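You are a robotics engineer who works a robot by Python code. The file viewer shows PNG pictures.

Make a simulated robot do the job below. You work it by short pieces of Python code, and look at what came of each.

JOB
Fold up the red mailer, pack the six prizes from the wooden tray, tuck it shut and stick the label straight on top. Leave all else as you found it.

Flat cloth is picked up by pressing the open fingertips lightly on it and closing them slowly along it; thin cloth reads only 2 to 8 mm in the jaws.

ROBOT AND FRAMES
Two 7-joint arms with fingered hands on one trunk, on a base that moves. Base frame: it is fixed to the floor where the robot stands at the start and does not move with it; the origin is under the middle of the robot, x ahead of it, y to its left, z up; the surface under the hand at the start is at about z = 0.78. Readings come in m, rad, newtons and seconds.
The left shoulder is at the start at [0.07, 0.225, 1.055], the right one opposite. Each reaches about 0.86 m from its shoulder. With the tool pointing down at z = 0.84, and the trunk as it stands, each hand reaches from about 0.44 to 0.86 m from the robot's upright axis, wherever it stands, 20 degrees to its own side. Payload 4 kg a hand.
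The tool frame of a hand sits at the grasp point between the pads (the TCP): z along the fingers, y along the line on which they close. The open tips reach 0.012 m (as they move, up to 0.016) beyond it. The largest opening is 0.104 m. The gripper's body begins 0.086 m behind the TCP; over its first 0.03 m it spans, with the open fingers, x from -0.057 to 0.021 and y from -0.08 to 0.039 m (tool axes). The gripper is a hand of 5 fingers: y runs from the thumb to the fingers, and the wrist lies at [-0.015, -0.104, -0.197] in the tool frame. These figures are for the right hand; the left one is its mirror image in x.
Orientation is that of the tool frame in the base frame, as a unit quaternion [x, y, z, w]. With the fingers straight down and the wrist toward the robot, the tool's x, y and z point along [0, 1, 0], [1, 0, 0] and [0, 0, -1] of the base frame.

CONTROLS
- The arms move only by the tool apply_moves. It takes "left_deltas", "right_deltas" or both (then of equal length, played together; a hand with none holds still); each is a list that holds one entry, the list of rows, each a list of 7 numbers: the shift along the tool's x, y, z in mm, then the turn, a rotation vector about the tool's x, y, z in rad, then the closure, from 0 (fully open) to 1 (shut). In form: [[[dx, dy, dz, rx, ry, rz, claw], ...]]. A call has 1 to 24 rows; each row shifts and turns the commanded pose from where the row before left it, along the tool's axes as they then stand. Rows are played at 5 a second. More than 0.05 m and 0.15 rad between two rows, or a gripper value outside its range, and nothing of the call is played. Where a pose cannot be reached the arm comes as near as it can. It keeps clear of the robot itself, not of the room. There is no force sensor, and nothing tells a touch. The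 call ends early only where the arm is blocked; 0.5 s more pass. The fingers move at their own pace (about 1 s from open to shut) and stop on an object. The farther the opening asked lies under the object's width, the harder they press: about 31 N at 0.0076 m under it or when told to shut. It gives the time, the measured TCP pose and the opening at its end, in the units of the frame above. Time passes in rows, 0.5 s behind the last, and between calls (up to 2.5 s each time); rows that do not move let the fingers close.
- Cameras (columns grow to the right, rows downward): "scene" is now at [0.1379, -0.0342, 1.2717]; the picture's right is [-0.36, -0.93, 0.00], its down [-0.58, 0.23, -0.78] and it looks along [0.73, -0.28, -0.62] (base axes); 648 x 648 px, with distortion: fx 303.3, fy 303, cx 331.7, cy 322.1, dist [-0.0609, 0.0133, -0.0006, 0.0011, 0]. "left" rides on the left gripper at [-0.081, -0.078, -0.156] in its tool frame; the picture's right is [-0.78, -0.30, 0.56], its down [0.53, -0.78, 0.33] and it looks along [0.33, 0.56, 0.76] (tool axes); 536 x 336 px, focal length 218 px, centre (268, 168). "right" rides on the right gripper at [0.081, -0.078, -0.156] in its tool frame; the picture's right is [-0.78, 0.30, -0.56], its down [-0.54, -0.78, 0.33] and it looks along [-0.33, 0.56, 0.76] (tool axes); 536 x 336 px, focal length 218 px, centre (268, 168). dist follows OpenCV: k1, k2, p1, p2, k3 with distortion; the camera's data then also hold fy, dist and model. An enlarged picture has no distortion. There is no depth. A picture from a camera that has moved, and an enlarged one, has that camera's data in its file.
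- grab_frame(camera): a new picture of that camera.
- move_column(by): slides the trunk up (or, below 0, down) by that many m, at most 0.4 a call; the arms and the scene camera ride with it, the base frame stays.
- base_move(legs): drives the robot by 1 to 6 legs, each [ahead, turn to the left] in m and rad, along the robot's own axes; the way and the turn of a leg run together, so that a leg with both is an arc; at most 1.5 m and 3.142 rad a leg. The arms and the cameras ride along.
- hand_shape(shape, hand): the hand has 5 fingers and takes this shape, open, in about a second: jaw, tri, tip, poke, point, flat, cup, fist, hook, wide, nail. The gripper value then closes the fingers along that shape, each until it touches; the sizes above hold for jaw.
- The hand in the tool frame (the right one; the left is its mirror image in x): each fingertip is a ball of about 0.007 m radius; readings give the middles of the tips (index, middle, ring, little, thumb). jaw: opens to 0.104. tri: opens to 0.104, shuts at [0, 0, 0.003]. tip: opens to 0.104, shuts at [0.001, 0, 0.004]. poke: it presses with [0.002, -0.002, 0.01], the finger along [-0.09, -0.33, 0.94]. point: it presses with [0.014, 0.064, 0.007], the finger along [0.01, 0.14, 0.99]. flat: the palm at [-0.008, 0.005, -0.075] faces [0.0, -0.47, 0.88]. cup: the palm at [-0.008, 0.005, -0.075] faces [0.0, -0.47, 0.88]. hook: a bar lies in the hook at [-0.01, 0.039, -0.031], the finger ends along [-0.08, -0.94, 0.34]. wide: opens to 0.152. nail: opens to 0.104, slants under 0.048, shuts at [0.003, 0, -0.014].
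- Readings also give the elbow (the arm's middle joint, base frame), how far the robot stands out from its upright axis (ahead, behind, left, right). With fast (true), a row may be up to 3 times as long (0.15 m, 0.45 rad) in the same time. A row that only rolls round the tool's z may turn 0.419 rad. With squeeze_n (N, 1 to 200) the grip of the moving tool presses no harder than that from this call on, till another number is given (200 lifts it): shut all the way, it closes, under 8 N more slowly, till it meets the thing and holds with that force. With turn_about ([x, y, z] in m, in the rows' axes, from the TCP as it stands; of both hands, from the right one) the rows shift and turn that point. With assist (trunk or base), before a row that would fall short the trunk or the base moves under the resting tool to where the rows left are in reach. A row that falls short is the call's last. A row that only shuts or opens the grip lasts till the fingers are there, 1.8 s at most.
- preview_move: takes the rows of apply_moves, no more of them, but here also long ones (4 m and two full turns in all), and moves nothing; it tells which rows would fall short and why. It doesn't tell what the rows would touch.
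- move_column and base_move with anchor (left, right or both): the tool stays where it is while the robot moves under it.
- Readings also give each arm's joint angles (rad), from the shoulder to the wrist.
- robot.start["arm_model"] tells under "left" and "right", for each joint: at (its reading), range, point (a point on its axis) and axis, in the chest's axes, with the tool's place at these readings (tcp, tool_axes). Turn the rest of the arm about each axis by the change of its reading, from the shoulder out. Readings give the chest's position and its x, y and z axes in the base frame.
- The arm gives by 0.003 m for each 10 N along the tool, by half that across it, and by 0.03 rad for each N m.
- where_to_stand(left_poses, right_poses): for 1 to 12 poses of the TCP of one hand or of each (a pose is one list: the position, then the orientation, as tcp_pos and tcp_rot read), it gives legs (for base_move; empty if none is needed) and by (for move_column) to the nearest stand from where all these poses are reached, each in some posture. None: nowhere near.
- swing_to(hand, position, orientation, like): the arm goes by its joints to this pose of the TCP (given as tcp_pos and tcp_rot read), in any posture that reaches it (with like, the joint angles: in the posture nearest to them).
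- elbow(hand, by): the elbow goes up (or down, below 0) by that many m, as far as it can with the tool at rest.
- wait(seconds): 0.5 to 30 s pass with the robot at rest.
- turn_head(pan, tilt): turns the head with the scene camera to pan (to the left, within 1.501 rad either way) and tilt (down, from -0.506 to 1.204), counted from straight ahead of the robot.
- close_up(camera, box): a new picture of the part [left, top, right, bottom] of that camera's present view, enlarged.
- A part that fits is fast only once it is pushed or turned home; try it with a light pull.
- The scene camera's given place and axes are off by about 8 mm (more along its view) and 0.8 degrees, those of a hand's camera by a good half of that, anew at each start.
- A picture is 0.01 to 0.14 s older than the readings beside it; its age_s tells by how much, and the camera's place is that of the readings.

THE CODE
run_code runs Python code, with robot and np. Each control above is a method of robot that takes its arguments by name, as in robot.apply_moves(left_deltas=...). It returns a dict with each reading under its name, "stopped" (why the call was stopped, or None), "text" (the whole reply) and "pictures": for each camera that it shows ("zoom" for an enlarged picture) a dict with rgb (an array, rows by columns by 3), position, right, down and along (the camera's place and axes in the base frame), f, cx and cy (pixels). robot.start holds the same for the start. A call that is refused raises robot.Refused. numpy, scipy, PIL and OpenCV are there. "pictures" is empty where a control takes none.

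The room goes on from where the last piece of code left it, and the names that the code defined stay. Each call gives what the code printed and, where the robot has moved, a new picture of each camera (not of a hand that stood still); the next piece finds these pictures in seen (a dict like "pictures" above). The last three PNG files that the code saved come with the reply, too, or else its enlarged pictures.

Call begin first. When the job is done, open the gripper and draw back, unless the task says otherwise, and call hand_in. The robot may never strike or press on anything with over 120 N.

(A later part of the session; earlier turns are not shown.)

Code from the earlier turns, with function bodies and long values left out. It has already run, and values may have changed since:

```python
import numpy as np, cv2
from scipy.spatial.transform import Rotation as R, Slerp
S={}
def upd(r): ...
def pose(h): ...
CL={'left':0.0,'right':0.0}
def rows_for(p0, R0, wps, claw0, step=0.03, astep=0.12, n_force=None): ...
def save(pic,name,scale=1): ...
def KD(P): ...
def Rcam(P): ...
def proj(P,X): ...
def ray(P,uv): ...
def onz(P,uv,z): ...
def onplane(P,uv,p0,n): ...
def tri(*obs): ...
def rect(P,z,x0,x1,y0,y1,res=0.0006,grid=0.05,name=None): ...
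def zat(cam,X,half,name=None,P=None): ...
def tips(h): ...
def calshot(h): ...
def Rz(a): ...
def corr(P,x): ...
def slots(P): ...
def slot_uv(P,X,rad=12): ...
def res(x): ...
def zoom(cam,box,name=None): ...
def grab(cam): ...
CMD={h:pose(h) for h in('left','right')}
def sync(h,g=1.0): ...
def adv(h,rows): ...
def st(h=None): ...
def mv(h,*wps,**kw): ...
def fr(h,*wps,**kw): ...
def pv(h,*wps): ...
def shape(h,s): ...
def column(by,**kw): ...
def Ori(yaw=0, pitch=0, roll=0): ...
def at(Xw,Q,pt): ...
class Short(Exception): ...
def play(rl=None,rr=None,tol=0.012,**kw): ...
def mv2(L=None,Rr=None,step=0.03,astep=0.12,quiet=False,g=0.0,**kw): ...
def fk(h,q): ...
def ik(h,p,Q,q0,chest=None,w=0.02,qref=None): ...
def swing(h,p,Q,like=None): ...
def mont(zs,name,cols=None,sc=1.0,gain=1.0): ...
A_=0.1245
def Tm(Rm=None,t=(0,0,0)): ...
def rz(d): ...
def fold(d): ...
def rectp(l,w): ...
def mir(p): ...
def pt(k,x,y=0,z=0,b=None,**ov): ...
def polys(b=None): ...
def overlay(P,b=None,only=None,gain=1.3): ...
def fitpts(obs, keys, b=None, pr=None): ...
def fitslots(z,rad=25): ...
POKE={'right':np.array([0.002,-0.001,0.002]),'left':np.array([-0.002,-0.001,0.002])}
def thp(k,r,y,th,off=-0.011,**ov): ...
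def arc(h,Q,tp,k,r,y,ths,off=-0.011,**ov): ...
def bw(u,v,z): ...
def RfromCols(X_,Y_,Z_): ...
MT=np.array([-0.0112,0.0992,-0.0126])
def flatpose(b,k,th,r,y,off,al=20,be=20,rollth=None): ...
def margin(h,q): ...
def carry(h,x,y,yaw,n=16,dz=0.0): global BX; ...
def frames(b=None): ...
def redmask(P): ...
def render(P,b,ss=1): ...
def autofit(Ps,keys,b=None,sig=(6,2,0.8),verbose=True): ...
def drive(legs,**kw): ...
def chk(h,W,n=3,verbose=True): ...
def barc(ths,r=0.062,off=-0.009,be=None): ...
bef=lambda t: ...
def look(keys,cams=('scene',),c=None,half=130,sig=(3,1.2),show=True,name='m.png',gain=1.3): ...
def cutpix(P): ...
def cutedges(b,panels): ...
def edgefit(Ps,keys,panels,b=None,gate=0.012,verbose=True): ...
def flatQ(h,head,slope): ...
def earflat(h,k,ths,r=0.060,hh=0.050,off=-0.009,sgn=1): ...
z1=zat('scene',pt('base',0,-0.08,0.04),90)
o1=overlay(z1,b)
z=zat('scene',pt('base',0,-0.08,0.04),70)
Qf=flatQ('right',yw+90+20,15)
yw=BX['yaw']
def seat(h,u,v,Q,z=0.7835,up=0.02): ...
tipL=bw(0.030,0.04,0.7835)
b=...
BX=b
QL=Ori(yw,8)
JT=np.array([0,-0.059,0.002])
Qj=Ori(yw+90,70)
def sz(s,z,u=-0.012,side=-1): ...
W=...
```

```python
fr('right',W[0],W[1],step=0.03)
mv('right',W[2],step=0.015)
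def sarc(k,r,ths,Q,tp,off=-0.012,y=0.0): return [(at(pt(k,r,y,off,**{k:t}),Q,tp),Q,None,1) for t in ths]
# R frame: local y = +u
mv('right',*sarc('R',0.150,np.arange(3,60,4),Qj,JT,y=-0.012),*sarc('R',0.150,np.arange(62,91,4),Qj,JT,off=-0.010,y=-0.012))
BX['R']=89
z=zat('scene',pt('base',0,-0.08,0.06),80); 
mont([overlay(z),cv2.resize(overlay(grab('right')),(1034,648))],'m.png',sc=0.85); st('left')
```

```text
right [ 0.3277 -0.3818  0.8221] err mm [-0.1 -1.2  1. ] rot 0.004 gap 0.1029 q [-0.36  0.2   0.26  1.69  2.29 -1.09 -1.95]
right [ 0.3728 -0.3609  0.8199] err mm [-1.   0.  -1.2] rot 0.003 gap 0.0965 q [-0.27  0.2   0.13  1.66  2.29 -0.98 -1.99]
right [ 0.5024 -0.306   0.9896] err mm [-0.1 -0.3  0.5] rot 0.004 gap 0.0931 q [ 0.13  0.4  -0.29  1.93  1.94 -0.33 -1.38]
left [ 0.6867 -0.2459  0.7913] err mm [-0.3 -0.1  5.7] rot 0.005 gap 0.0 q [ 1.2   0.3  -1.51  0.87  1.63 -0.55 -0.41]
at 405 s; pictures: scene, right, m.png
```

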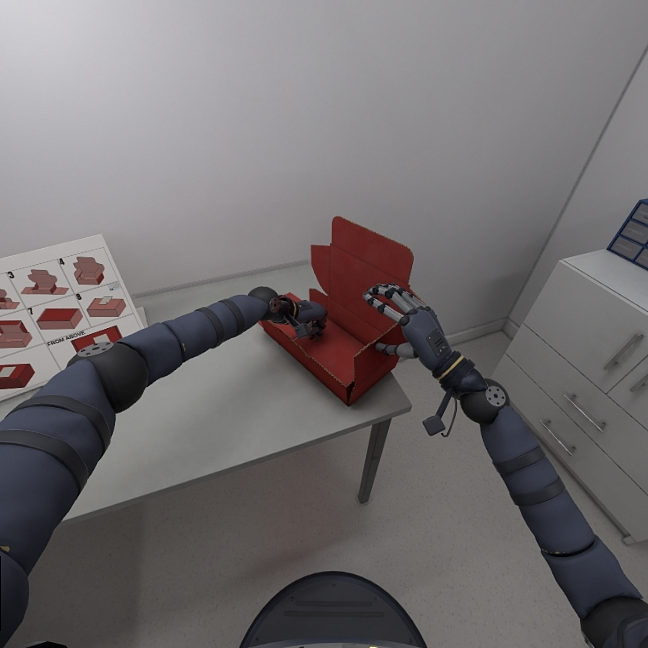

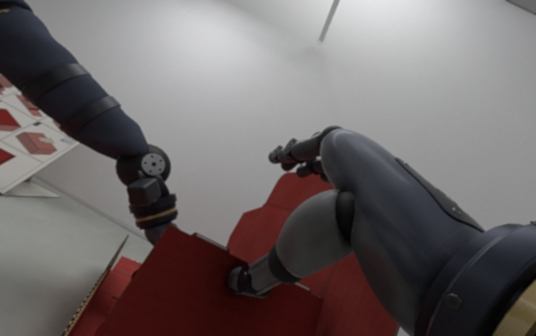

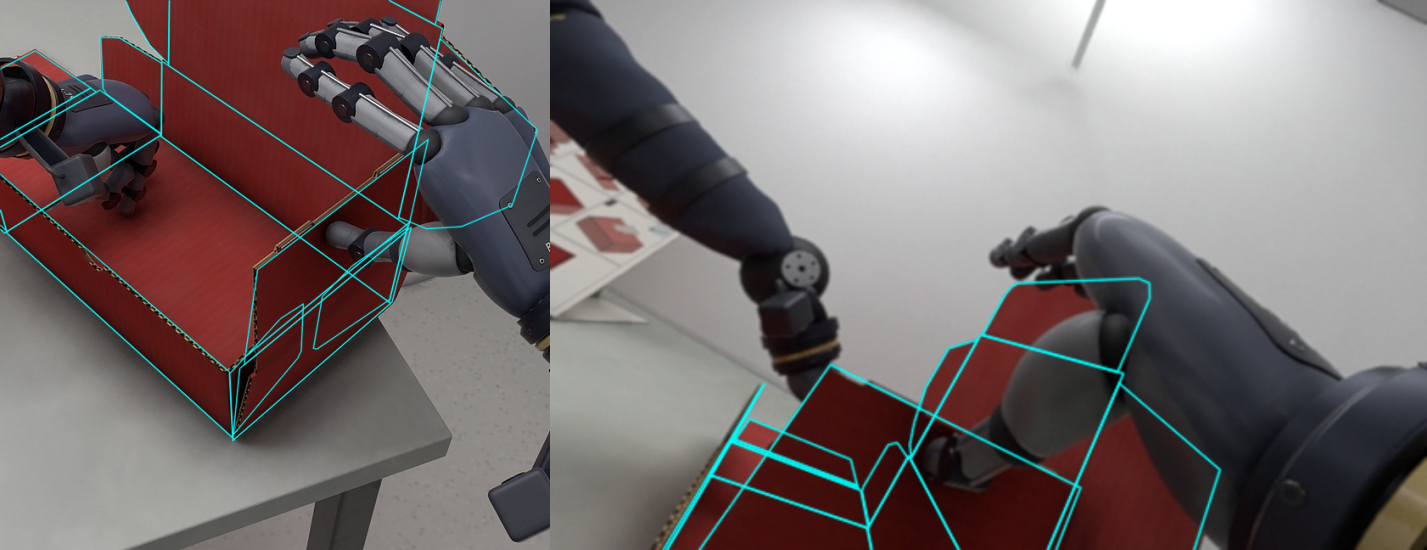

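```python
BX.update(R=80,Rr=10,Ri=10)
edgefit([z],['R','Rr','Ri'],['R','Rr','Ri'])
mv('right',*sarc('R',0.150,np.arange(82,33,-8),Qj,JT,off=-0.012,y=-0.012,) )
mv('right',(CMD['right'][0]+Qj.apply([0,0,-0.04]),Qj),quiet=True)
BX.update(R=48,Rr=3,Ri=3)
z=zat('scene',pt('base',0,-0.12,0.06),80); b=autofit([z],['R','Ri'],sig=(6,2)); b=edgefit([z],['R','Rr','Ri'],['R','Rr','Ri'],b=b); save(overlay(z,b),'m.png')
```

```text
{'R': 85.0, 'Rr': 5.4, 'Ri': 5.9} n 789 rms 1.06
right [ 0.3907 -0.355   0.9116] err mm [-0.5 -1.6 -1.5] rot 0.002 gap 0.1007 q [-0.27  0.31  0.08  1.94  2.21 -0.73 -1.74]
{'R': 55.7, 'Ri': -0.4} cost 187
{'R': 58.1, 'Rr': -8.2, 'Ri': 7.2} n 1369 rms 0.74
at 410 s; pictures: scene, right, m.png
```

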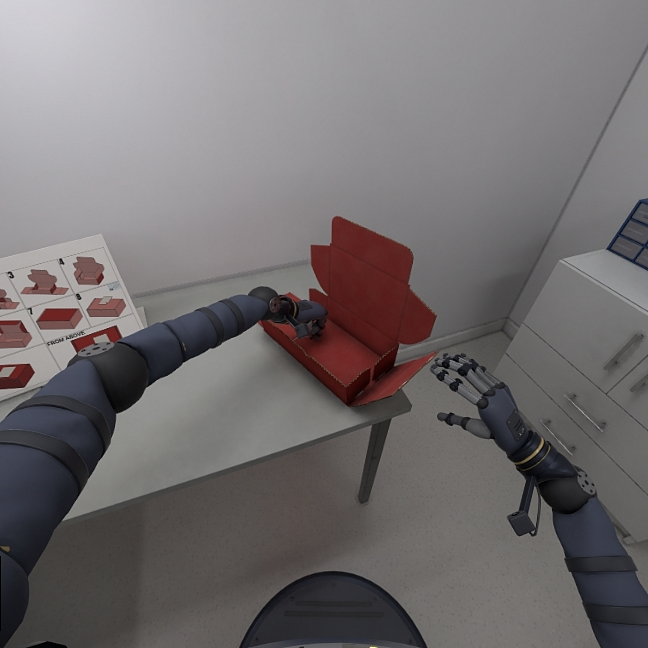

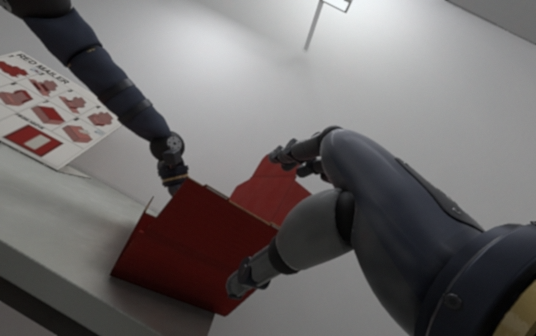

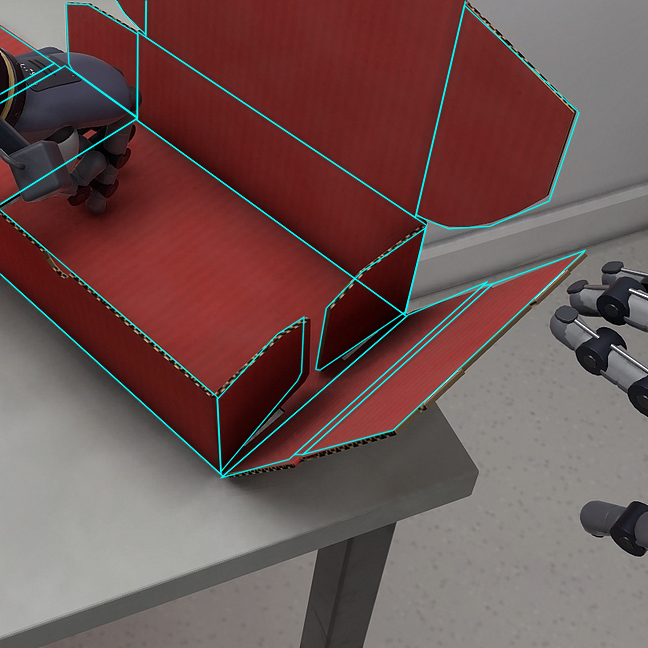

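```python
def rollpose(side,rho,Rang=91,u=-0.014,rt=None,rf=None,dgap=0.0):
    k='R' if side<0 else 'L'; y=-u*side
    rt=rt or float(np.interp(rho,[0,30,60,100,135,160,180],[0.050,0.052,0.056,0.058,0.050,0.046,0.046]))
    rf=rf or float(np.interp(rho,[0,90,135,180],[0.060,0.060,0.050,0.040]))
    ov={k:Rang,k+'r':rho/2,k+'i':rho/2}
    T=pt(k,rt,y,-0.0105,**ov); Fg=pt(k+'i',rf,y,-0.0095,**ov)
    d=Fg-T; dist=np.linalg.norm(d); head=BX['yaw']-90*side
    hv=np.array([np.cos(np.radians(head)),np.sin(np.radians(head)),0])
    pitch=np.degrees(np.arctan2(d[2],d@hv)); Q=Ori(head,pitch)
    gap=dist-0.0145+dgap
    return (T+Fg)/2-Q.apply([0,0,0.0025]),Q,float(np.clip(1-gap/0.104,0,1)),pitch
BX.update(R=57,Rr=0,Ri=0)
for rho in range(0,181,20):
    p,Q,c,pch=rollpose(-1,rho); print(rho,round(pch),round(c,2),end=' | ')
p0,Q0_,c0,pch=rollpose(-1,10); hv=Ori(yw+90,0).apply([0,1,0])
W=[(p0-hv*0.135+[0,0,-0.018],Q0_,c0),(p0-hv*0.09+[0,0,-0.016],Q0_,c0),(p0-hv*0.04+[0,0,-0.003],Q0_,c0),(p0,Q0_,c0)]
W2=[]; cprev=c0
for rho in range(16,95,6):
    p,Q,c,pch=rollpose(-1,rho)
    if abs(c-cprev)<0.035: c=cprev
    W2.append((p,Q,c,1)); cprev=c
print(); print(chk('right',W+W2,n=1,verbose=False))
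fr('right',W[0]); mv('right',*W[1:],step=0.012)
mv('right',*W2,astep=0.15)
BX.update(R=90,Rr=47,Ri=47)
z=zat('scene',pt('base',0,-0.10,0.06),70); H=grab('right'); b=edgefit([z,H],['R','Rr','Ri'],['R','Rr','Ri'])
mont([overlay(z,b,only=['R','Rr','Ri']),cv2.resize(overlay(grab('left'),b,only=['R','Rr','Ri'],gain=1.6),(1034,648))],'m.png',sc=0.85); st('left'); print(S['right_fingertips'])
```

```text
0 88 0.18 | 20 76 0.17 | 40 62 0.19 | 60 48 0.23 | 80 34 0.28 | 100 20 0.37 | 120 11 0.47 | 140 3 0.59 | 160 -3 0.73 | 180 -9 0.87 | 
0.41526285603671087
right [ 0.3651 -0.3602  0.8655] err mm [-0.2  2.2 -0.6] rot 0.002 gap 0.0865 q [-0.26  0.14  0.18  1.66  2.42 -1.11 -2.05]
right [ 0.489 -0.311  0.886] err mm [-0.4 -1.8  1.9] rot 0.004 gap 0.0847 q [ 0.01  0.01  0.03  1.51  2.28 -0.94 -2.07]
right [ 0.517  -0.2979  0.861 ] err mm [-2.6 -1.7  0.9] rot 0.009 gap 0.0741 q [ 1.62  0.69 -2.21  1.85  2.88  0.38 -1.22]
{'R': 104.4, 'Rr': 172.9, 'Ri': -80.9} n 270 rms 1.56
left [ 0.6882 -0.246   0.7911] err mm [ 1.2 -0.2  5.5] rot 0.008 gap 0.0 q [ 1.2   0.3  -1.51  0.86  1.63 -0.55 -0.41]
[[0.006, 0.0438, 0.0044], [-0.0118, 0.0437, 0.0036], [-0.0265, 0.0434, 0.0003], [-0.0431, 0.0444, -0.0129], [-0.0002, -0.0437, 0.0033]]
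at 417 s; pictures: scene, right, m.png
```

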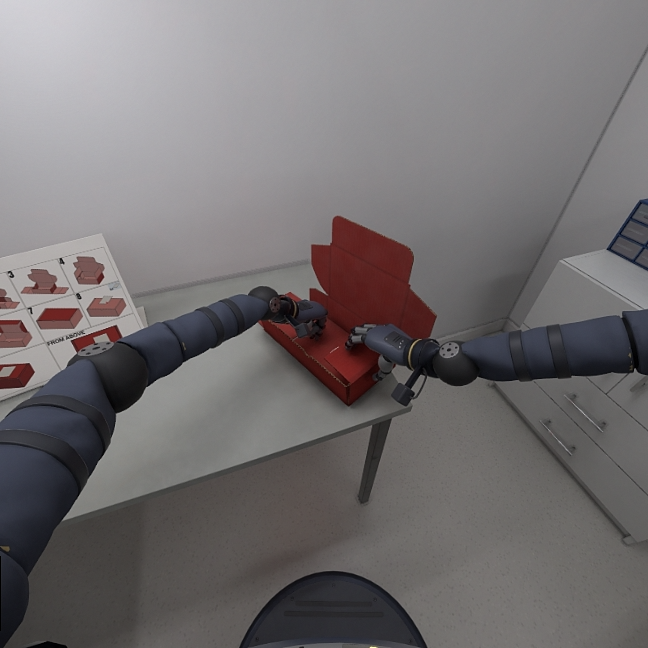

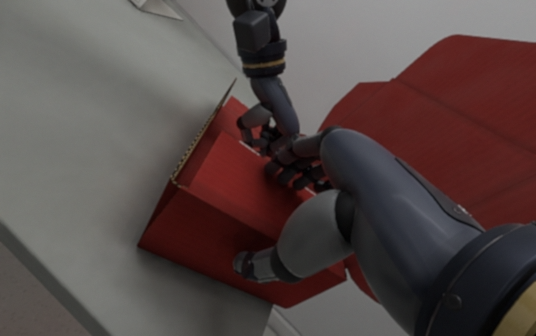

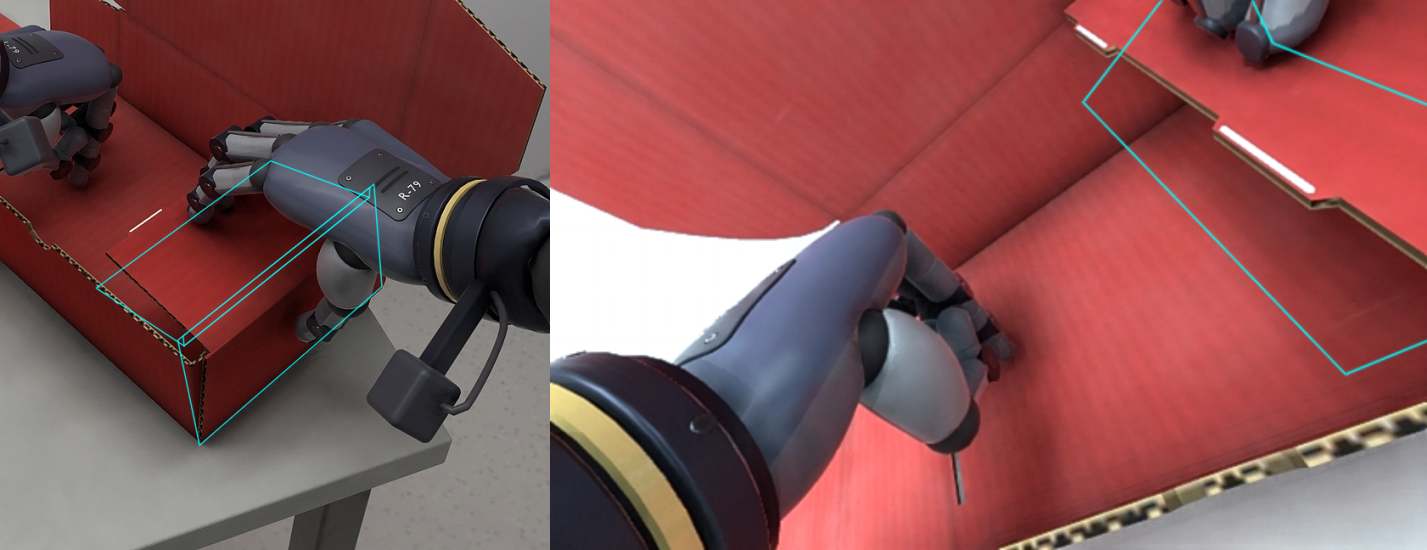

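```python
W3=[]; cprev=CL['right']
for rho in list(range(100,181,8)):
    p,Q,c,pch=rollpose(-1,rho)
    if abs(c-cprev)<0.035: c=cprev
    W3.append((p,Q,c,1)); cprev=c
pv('right',*W3); print(S['right_elbow']); chk('right',[W3[3],W3[-1]])
q,e,a,pts=ik('right',*CMD['right'],[0.3,0.5,-0.4,1.8,0.5,-0.6,0.2]); print(np.round(q,2),e,np.round(pts[3],2)); save(np.zeros((8,8,3)),'m.png')
```

```text
right hand would fall short: row 4, 9 (row 4: joint 3, 5 at its end (1 is at the shoulder); short by 0.004 m and 0.052 rad; another posture of the arm reaches the last pose; with assist the robot looks for a place from which the rows are in reach)
right fingertips at the last pose, as now bent (base frame): [[0.534, -0.283, 0.819], [0.541, -0.299, 0.819], [0.547, -0.314, 0.823], [0.557, -0.327, 0.835], [0.457, -0.323, 0.834]]
[0.1768, -0.555, 1.1755]
[ 1.86  0.43 -2.54  1.74  2.83  0.22 -0.82] 0.003 0.03 elb [ 0.23 -0.5   1.24] wr [ 0.4  -0.38  1.01]
[ 1.74  0.45 -2.23  1.63  1.41 -0.53  0.55] 0.0 0.33 elb [ 0.23 -0.51  1.21] wr [ 0.44 -0.35  1.04]
[ 0.47  0.52 -0.64  1.84  0.76 -0.81 -0.05] 6.018294016348211e-06 [ 0.08 -0.47  0.92]
at 417 s; pictures: scene, m.png
```

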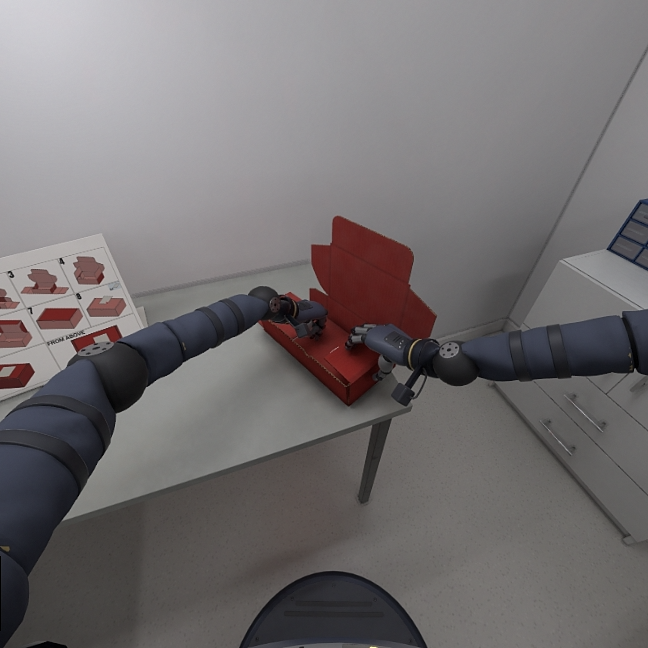

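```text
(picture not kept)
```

```python
r=upd(robot.elbow(hand='right',by=-0.22)); st('right'); print(S['right_elbow'])
pv('right',*W3);
```

```text
right [ 0.5173 -0.2975  0.8609] err mm [-2.3 -1.3  0.8] rot 0.009 gap 0.0746 q [ 1.62  0.68 -2.21  1.84  2.88  0.38 -1.22]
[0.176, -0.5584, 1.1754]
right hand would fall short: row 4, 9 (row 4: joint 3, 5 at its end (1 is at the shoulder); short by 0.004 m and 0.052 rad; another posture of the arm reaches the last pose; with assist the robot looks for a place from which the rows are in reach)
right fingertips at the last pose, as now bent (base frame): [[0.534, -0.283, 0.819], [0.541, -0.299, 0.819], [0.547, -0.314, 0.823], [0.557, -0.327, 0.835], [0.457, -0.323, 0.834]]
at 418 s; pictures: scene
```

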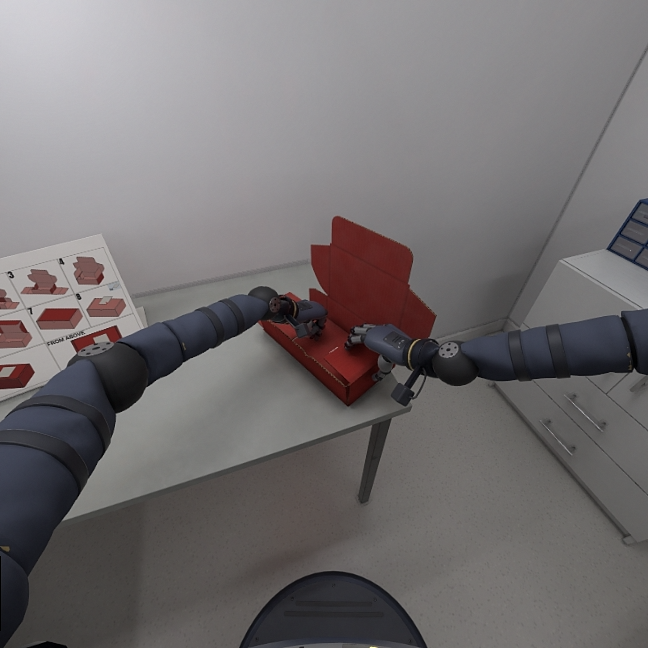

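```python
def rollrows(side,rhos,dh=0,dr=0,cprev=None,h='right',**kw):
    out=[]; cprev=CL[h] if cprev is None else cprev
    for i,rho in enumerate(rhos):
        p,Q,c,pch=rollpose(side,rho,**kw)
        if abs(c-cprev)<0.035: c=cprev
        s=min(1,(i+1)/2,(len(rhos)-1-i)/4)
        Q=R.from_euler('z',dh*s,degrees=True)*Q*R.from_euler('y',dr*s,degrees=True)
        out.append((p,Q,c,1)); cprev=c
    return out
def pvq(h,W):
    rows,c=rows_for(*CMD[h],W,CL[h],0.3,0.8)
    return robot.preview_move(**{h+'_deltas':[[list(map(float,x)) for x in rows]]})['text'].split('\n')[0][:140]
for dh,dr in[(8,0),(-8,0),(0,6),(0,-6)]:
    print(dh,dr,pvq('right',rollrows(-1,list(range(100,181,8)),dh,dr)))
```

```text
8 0 right hand would fall short: row 6, 10 (row 6: joint 3, 5 at its end (1 is at the shoulder); short by 0.004 m and 0.052 rad; another posture
-8 0 right hand would fall short: row 2, 3, 8, 10 (row 2: joint 3, 5 at its end (1 is at the shoulder); short by 0.002 m and 0.052 rad; another p
0 6 right hand would fall short: row 6, 8, 10 (row 6: joint 3, 5 at its end (1 is at the shoulder); short by 0.003 m and 0.052 rad; another post
0 -6 right hand would fall short: row 3, 10 (row 3: joint 3, 5 at its end (1 is at the shoulder); short by 0.003 m and 0.052 rad; another posture
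at 418 s; pictures: scene
```

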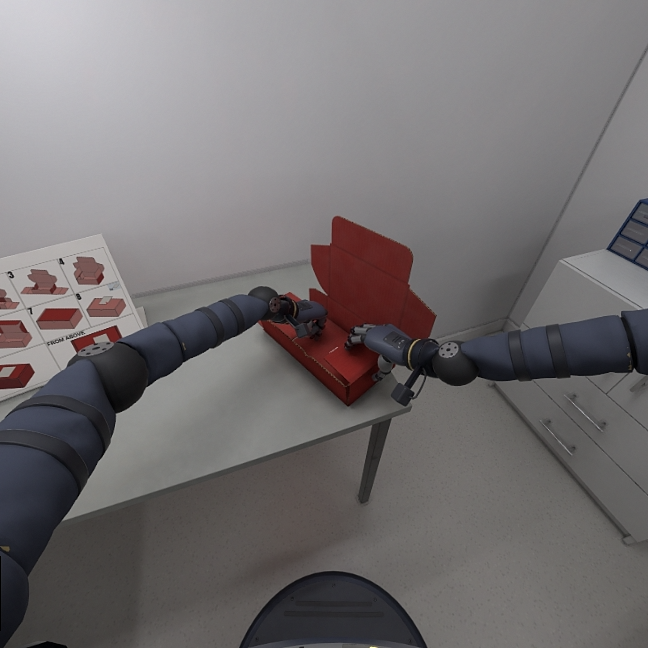

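```python
Wb=[]
for rho in range(86,29,-8):
    p,Q,c,pch=rollpose(-1,rho); Wb.append((p,Q,min(c,CL['right']) if rho<70 else CL['right'],1))
print(pvq('right',Wb))
mv('right',*Wb,astep=0.15)
r=upd(robot.elbow(hand='right',by=-0.3)); st('right'); print(S['right_elbow'])
z=zat('scene',pt('base',0,-0.10,0.06),70); save(z,'m.png')
```

```text
every row is in reach
right [ 0.4961 -0.3073  0.8831] err mm [-3.5 -2.5  0.1] rot 0.007 gap 0.0873 q [ 0.86  0.83 -1.64  1.67  1.31  0.83 -0.3 ]
right [ 0.4984 -0.3062  0.8836] err mm [-1.2 -1.4  0.6] rot 0.005 gap 0.0857 q [ 0.08  0.42 -0.39  1.67 -0.48  0.45  0.96]
[-0.0107, -0.4132, 0.8705]
at 423 s; pictures: scene, right, m.png
```

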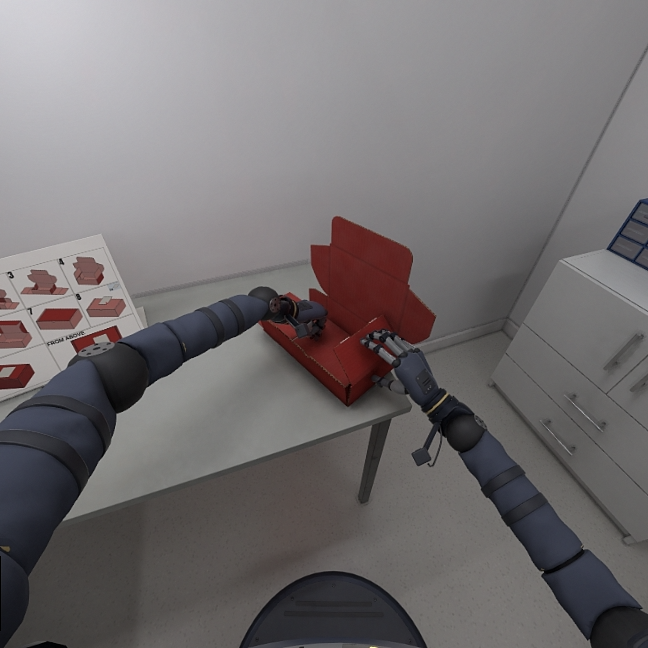

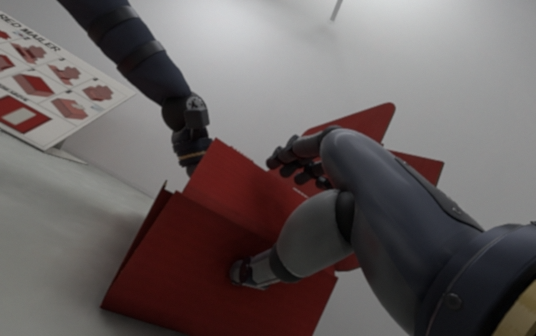

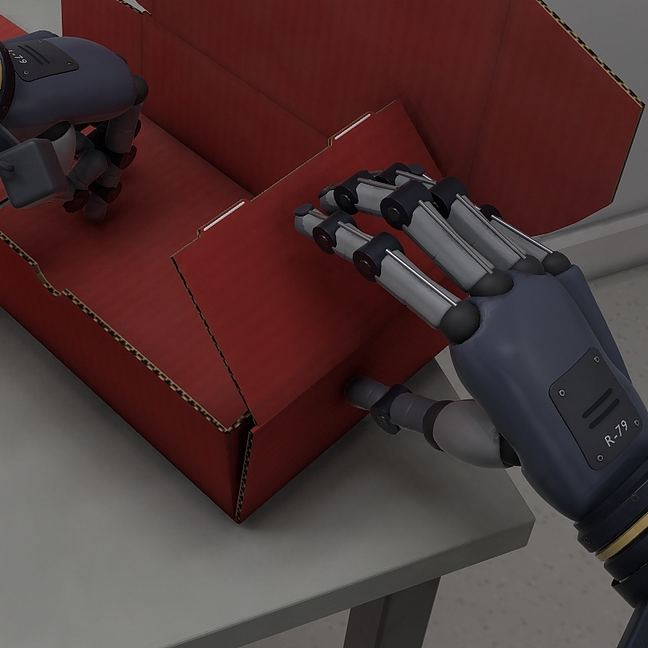

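```python
W3=rollrows(-1,list(range(38,181,7))+[180])
print(pvq('right',W3))
if 'every' in pvq('right',W3):
    mv('right',*W3[:15],astep=0.15)   # to 136
    BX.update(R=90,Rr=66,Ri=66)
    z=zat('scene',pt('base',0,-0.10,0.05),60)
    mont([overlay(z,only=['R','Rr','Ri']),cv2.resize(overlay(grab('left'),only=['R','Rr','Ri'],gain=1.6),(1034,648))],'m.png',sc=0.85); st('left'); print(S['right_fingertips'])
```

```text
every row is in reach
right [ 0.5108 -0.2997  0.8401] err mm [-1.5 -0.4  2.1] rot 0.003 gap 0.0451 q [ 1.73  0.53 -2.27  1.74  0.82 -0.35  1.06]
left [ 0.6879 -0.2463  0.7917] err mm [ 0.9 -0.5  6.1] rot 0.008 gap 0.0 q [ 1.2   0.3  -1.51  0.86  1.63 -0.55 -0.41]
[[0.0061, 0.031, 0.0036], [-0.0109, 0.0333, 0.0045], [-0.0268, 0.0284, 0.0003], [-0.0431, 0.0294, -0.0123], [-0.0002, -0.0267, 0.0024]]
at 426 s; pictures: scene, right, m.png
```

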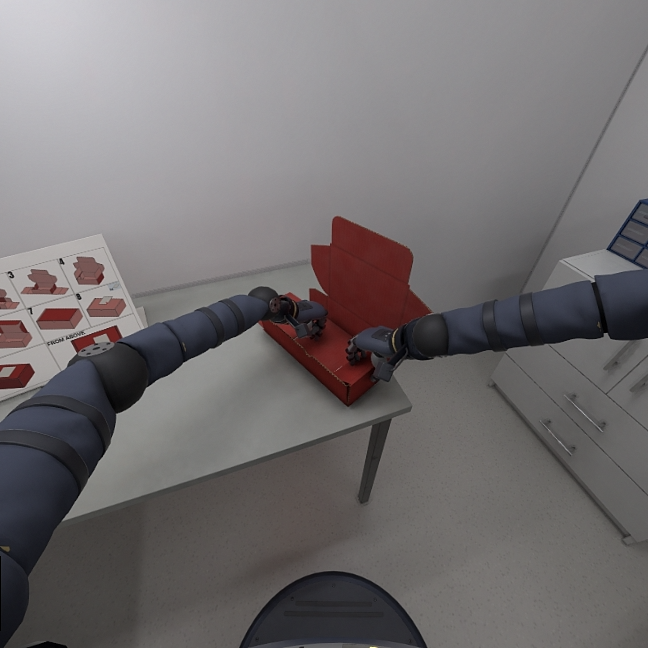

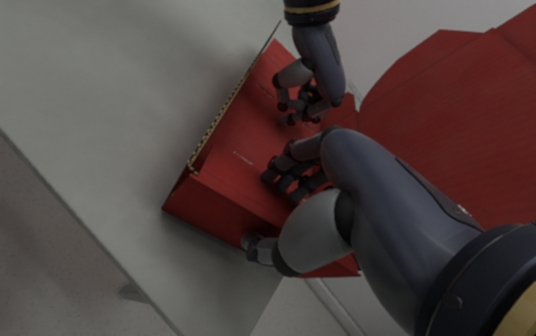

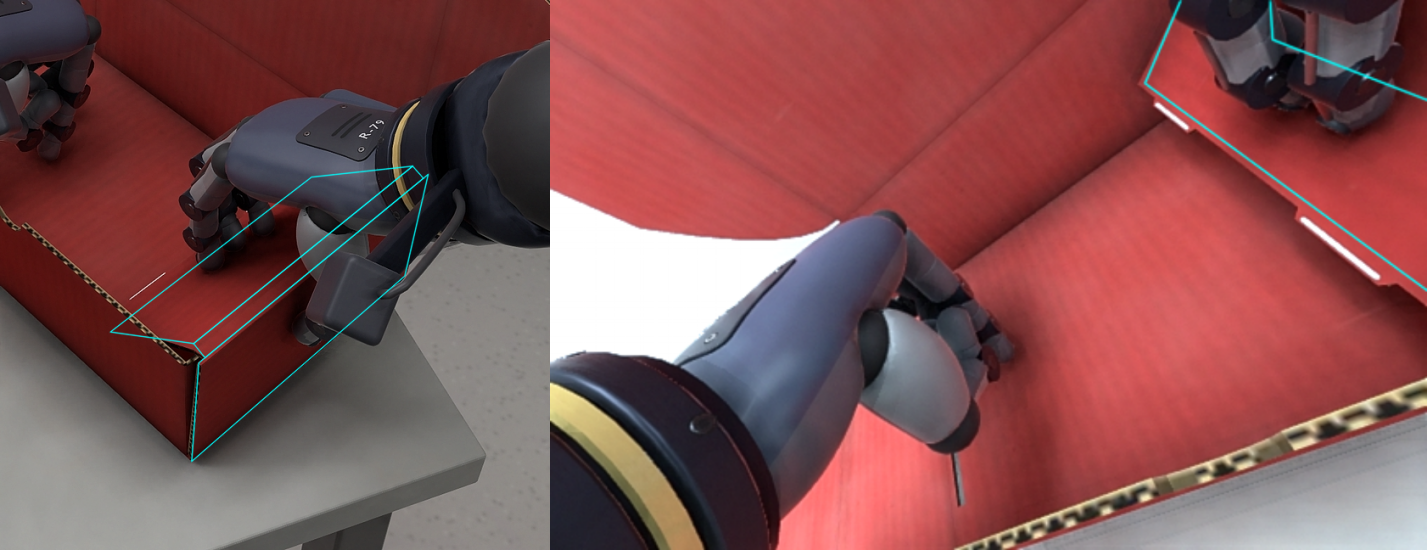

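```python
print(pvq('right',W3[15:]))
mv('right',*W3[15:],astep=0.15,squeeze_n=25)
mv('right',(None,None,None,2),quiet=True)
print(S['right_fingertips'],S['right_finger_gap'])
BX.update(R=90,Rr=90,Ri=90)
z=zat('scene',pt('base',0,-0.10,0.05),60); zl=zat('left',pt('base',0,-0.12,0.0),130)
mont([z,cv2.resize(zl['rgb'],(1034,648))],'m.png',sc=0.85,gain=1.5); st('left')
```

```text
every row is in reach
right [ 0.498  -0.3062  0.8293] err mm [-0.3 -0.9 -0.1] rot 0.008 gap 0.0285 q [ 1.76  0.44 -2.26  1.64  1.43 -0.51  0.55]
[[0.0062, 0.0196, 0.0041], [-0.0108, 0.0217, 0.004], [-0.0278, 0.0213, 0.0003], [-0.0425, 0.0172, -0.0116], [0.001, -0.0132, 0.0012]] 0.023
left [ 0.6867 -0.2472  0.7912] err mm [-0.3 -1.4  5.6] rot 0.008 gap 0.0 q [ 1.2   0.3  -1.51  0.87  1.63 -0.55 -0.41]
at 429 s; pictures: scene, right, m.png
```

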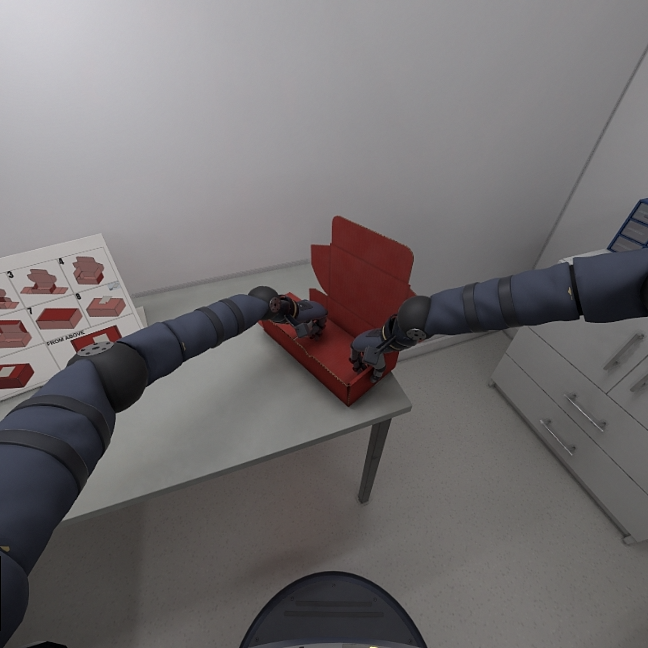

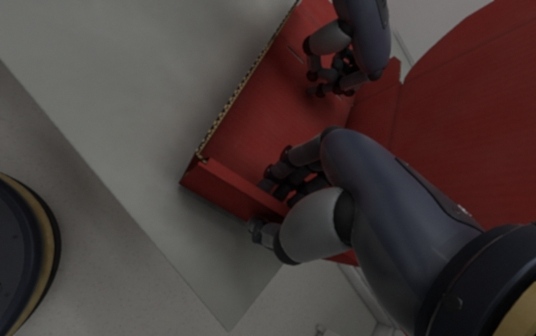

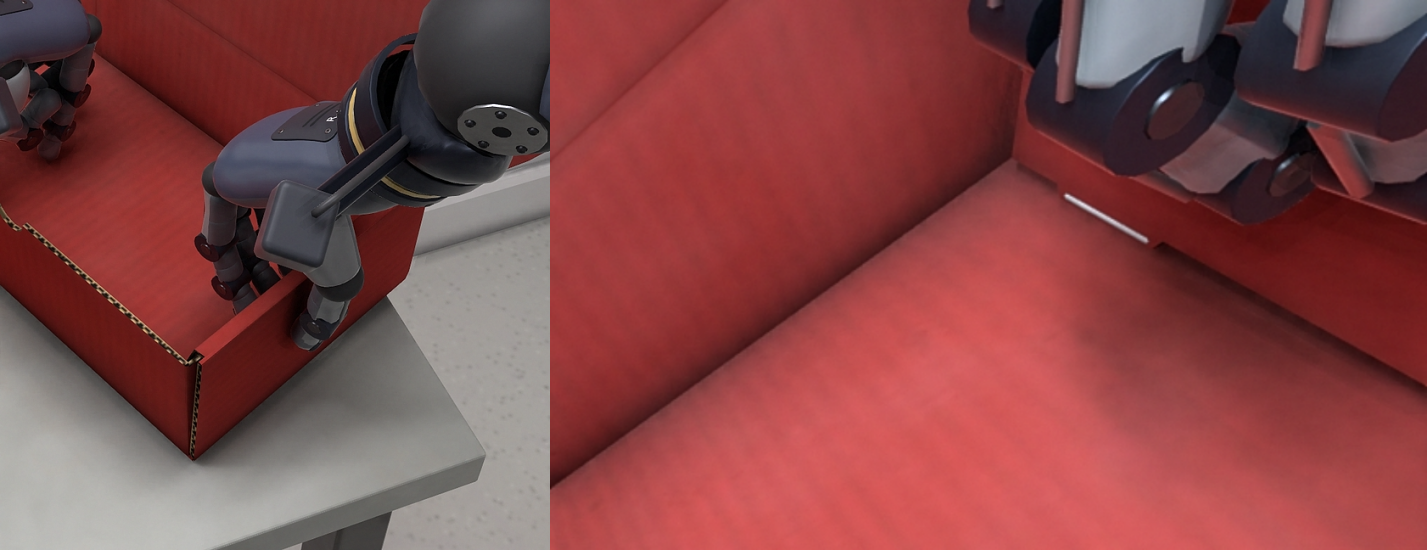

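```python
mv('right',(None,None,1.0,1),(None,None,None,4))
print(S['right_fingertips'],S['right_finger_gap'])
z=zat('right',pt('base',-0.08,-0.12,0.07),80); zl=zat('left',pt('base',0,-0.12,0.0),130)
mont([z,zl],'m.png',sc=1.2,gain=1.5); st('left')
```

```text
right [ 0.4978 -0.3059  0.8295] err mm [-0.5 -0.6  0.1] rot 0.009 gap 0.0196 q [ 1.76  0.45 -2.26  1.64  1.43 -0.5   0.55]
[[0.0055, 0.019, 0.0044], [-0.0113, 0.0203, 0.0044], [-0.0277, 0.0192, 0.0], [-0.0438, 0.0154, -0.0116], [-0.0005, -0.012, 0.0023]] 0.0196
left [ 0.686  -0.246   0.7903] err mm [-1.  -0.2  4.7] rot 0.005 gap 0.0 q [ 1.2   0.3  -1.51  0.87  1.63 -0.55 -0.41]
at 430 s; pictures: scene, right, m.png
```

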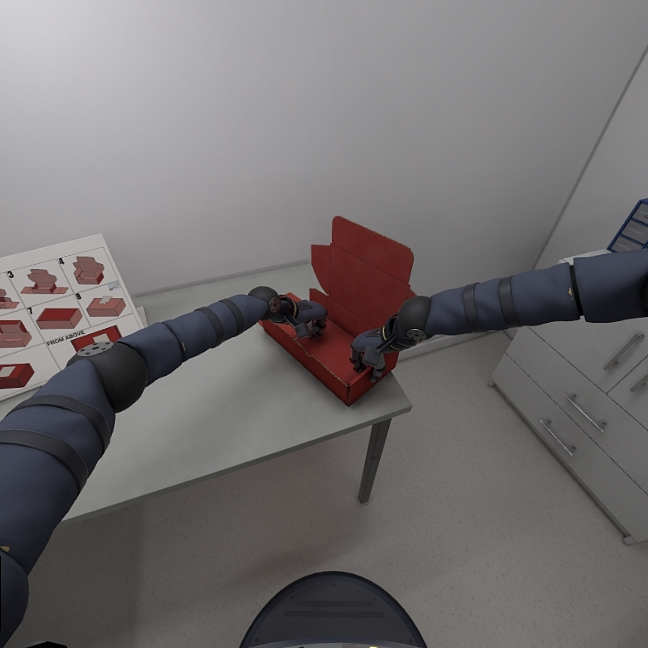

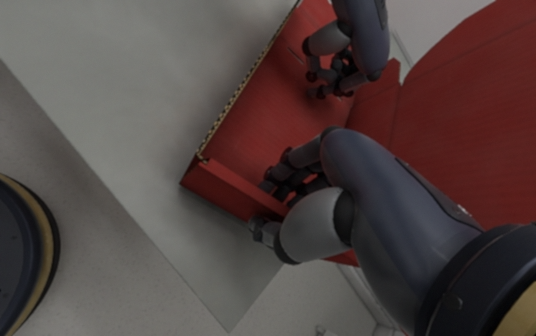

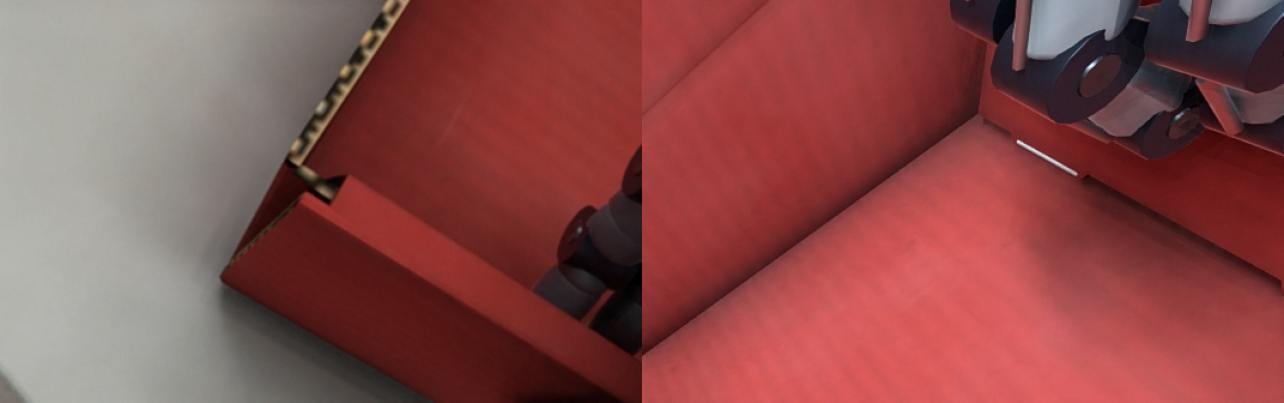

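```python
def loc(Xw): return (np.linalg.inv(frames()['base'])@np.c_[np.atleast_2d(Xw),np.ones(len(np.atleast_2d(Xw)))].T).T[:,:3]
zl2=zat('left',pt('base',0.04,-0.11,0.0),48)
print(np.round(loc(tips('right')),4))
im=np.clip(np.array(zl2['rgb'])*1.5,0,255).astype(np.uint8).copy()
for s in[0,0.005,0.01,0.015,0.02,0.025]:
    uv=proj(zl2,[pt('base',0.0815,-A_+s),pt('base',0.0,-A_+s)]); cv2.line(im,tuple(uv[0].astype(int)),tuple(uv[1].astype(int)),(0,255,255),1)
uv=proj(zl2,[pt('base',0.0815,-A_),pt('base',0.0815,-0.05)]); cv2.line(im,tuple(uv[0].astype(int)),tuple(uv[1].astype(int)),(0,255,0),1)
mont([np.clip(np.array(zl2['rgb'])*1.5,0,255),im],'m.png',sc=1.3)
```

```text
[[-0.0192 -0.1024  0.0393]
 [-0.0024 -0.1011  0.0391]
 [ 0.014  -0.1015  0.0435]
 [ 0.0301 -0.1035  0.0555]
 [-0.0131 -0.1328  0.046 ]]
at 430 s; pictures: m.png
```

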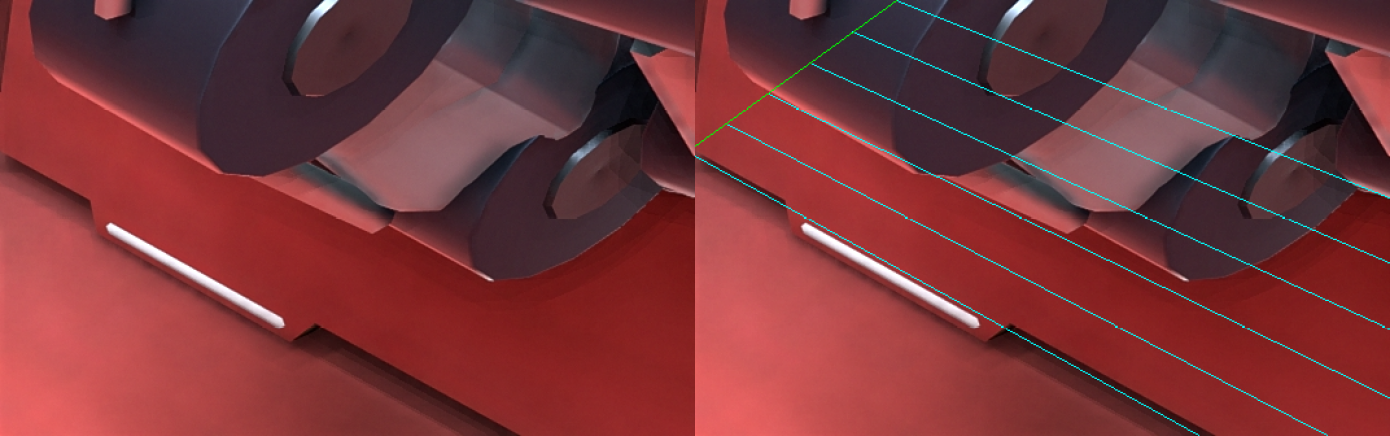

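```python
mv('right',(None,None,0.76,1),(None,None,None,2),quiet=True,squeeze_n=40)
p,Q=CMD['right']; hv=Ori(yw+90,0).apply([0,1,0])
mv('right',(p+[0,0,-0.022]+hv*0.002,Q),step=0.006)
mv('right',(None,None,1.0,1),(None,None,None,4))
print(np.round(loc(tips('right')),4),S['right_finger_gap'])
z=zat('right',pt('base',-0.08,-0.12,0.07),80); zl=zat('left',pt('base',0,-0.12,0.0),130)
mont([z,zl],'m.png',sc=1.2,gain=1.5); st('left')
```

```text
right [ 0.5026 -0.3046  0.8141] err mm [ 2.4 -0.1  6.7] rot 0.016 gap 0.0263 q [ 1.62  0.48 -2.13  1.59  1.32 -0.58  0.53]
right [ 0.4992 -0.3048  0.8095] err mm [-1.  -0.3  2.1] rot 0.007 gap 0.0165 q [ 1.61  0.48 -2.13  1.6   1.32 -0.58  0.53]
[[-0.0195 -0.1062  0.0226]
 [-0.0026 -0.1063  0.0228]
 [ 0.0126 -0.1065  0.026 ]
 [ 0.0288 -0.1029  0.0358]
 [-0.0154 -0.1247  0.0274]] 0.0165
left [ 0.6883 -0.245   0.7904] err mm [1.3 0.8 4.8] rot 0.006 gap 0.0 q [ 1.2   0.29 -1.53  0.86  1.66 -0.53 -0.42]
at 434 s; pictures: scene, right, m.png
```

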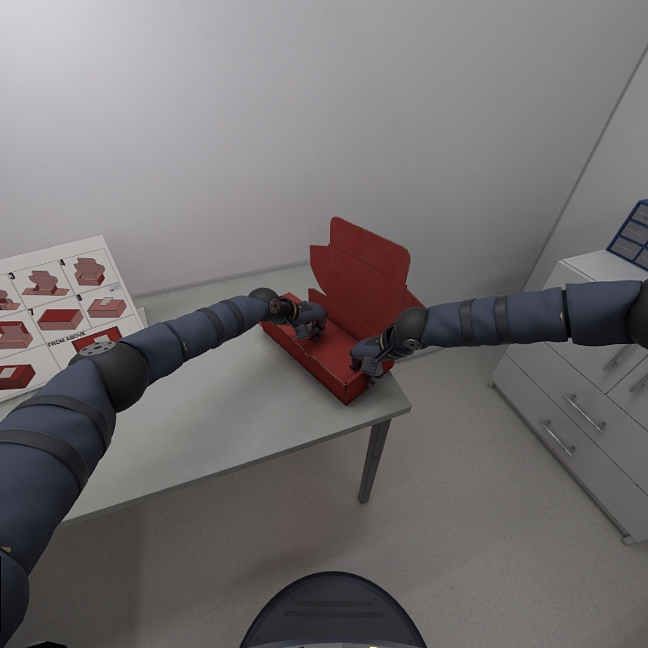

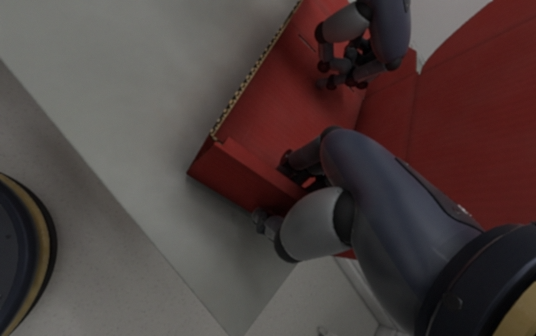

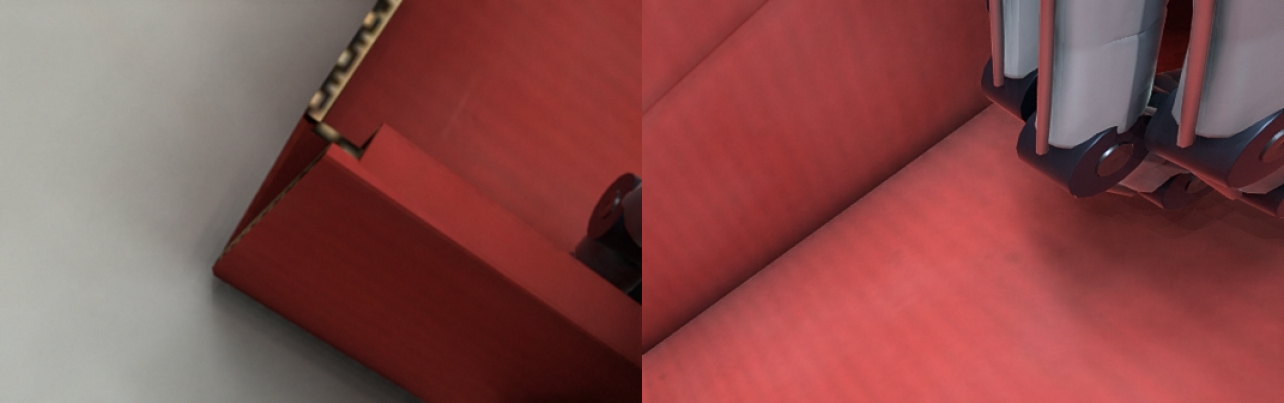

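```python
upd(robot.wait(seconds=0.5)); print(np.round(loc(tips('right')),4),S['right_finger_gap'])
mv('right',(None,None,0.62,1),(None,None,None,2),quiet=True)
p,Q=CMD['right']
mv('right',(p+[0,0,0.035],Q),step=0.01)
z=zat('right',pt('base',-0.08,-0.12,0.05),90); zl=zat('left',pt('base',0,-0.12,0.0),110)
mont([z,zl],'m.png',sc=1.2,gain=1.5)
```

```text
[[-0.0186 -0.1061  0.0225]
 [-0.0027 -0.1063  0.0228]
 [ 0.0125 -0.1065  0.026 ]
 [ 0.0287 -0.1029  0.0358]
 [-0.0143 -0.1238  0.0279]] 0.0165
right [ 0.4985 -0.3055  0.8425] err mm [-1.7 -1.   0.1] rot 0.003 gap 0.0387 q [ 1.67  0.51 -2.1   1.65  1.37 -0.64  0.51]
at 438 s; pictures: scene, right, m.png
```

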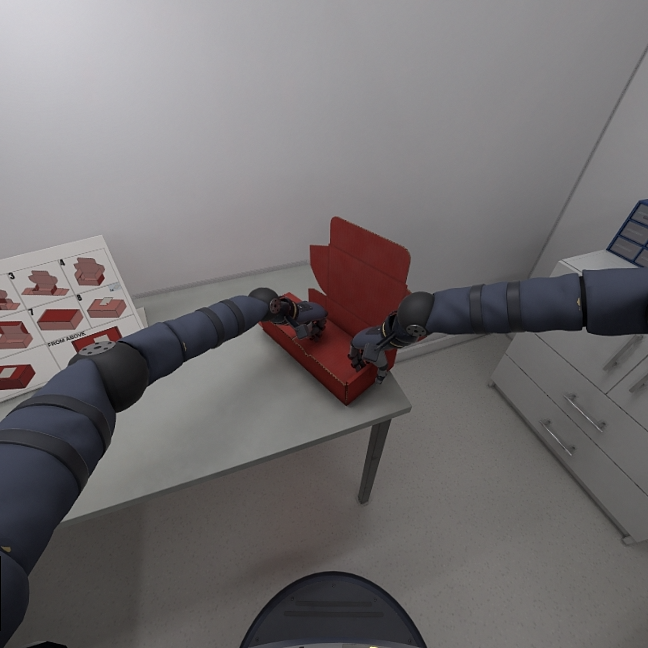

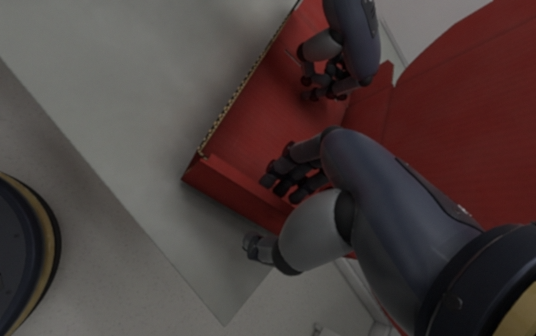

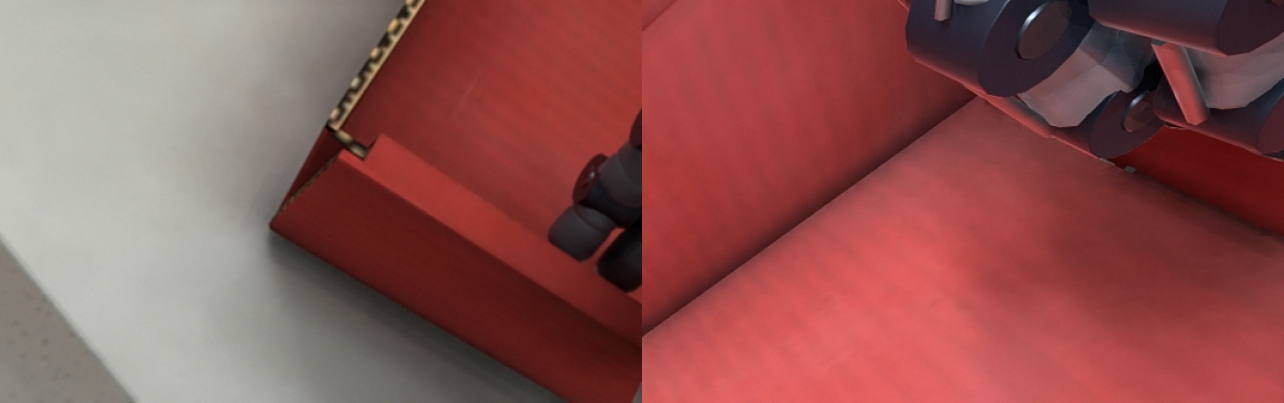

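```python
p,Q=CMD['right']
fr('right',(p+[0,0,0.06],Q),(p+[0,0,0.07]-hv*0.12,Ori(yw+80,10)),([0.33,-0.52,0.93],Ori(0,10)))
upd(robot.elbow(hand='right',by=-0.2))
BX.update(R=90,Rr=90,Ri=90)
b,Ps=look(['x','y','yaw','B'],('scene',),half=130,sig=(4,1.5,),show=False); BX=b
z=zat('scene',pt('base',0,-0.08,0.04),60); BX=edgefit([z],['F'],['F'])
zl=zat('left',pt('base',0,-0.12,0.02),150)
mont([z,cv2.resize(zl['rgb'],(1034,648))],'m.png',sc=0.85,gain=1.5)
```

```text
right [ 0.3281 -0.5224  0.9289] err mm [-1.9 -2.4 -1.1] rot 0.009 gap 0.0387 q [ 1.82  1.59 -2.08  2.18  1.09 -0.58  0.45]
{'x': 0.6195, 'y': -0.2689, 'yaw': -67.2, 'B': 88.8} cost 50
{'F': 87.4} n 979 rms 0.9
at 442 s; pictures: scene, right, m.png
```

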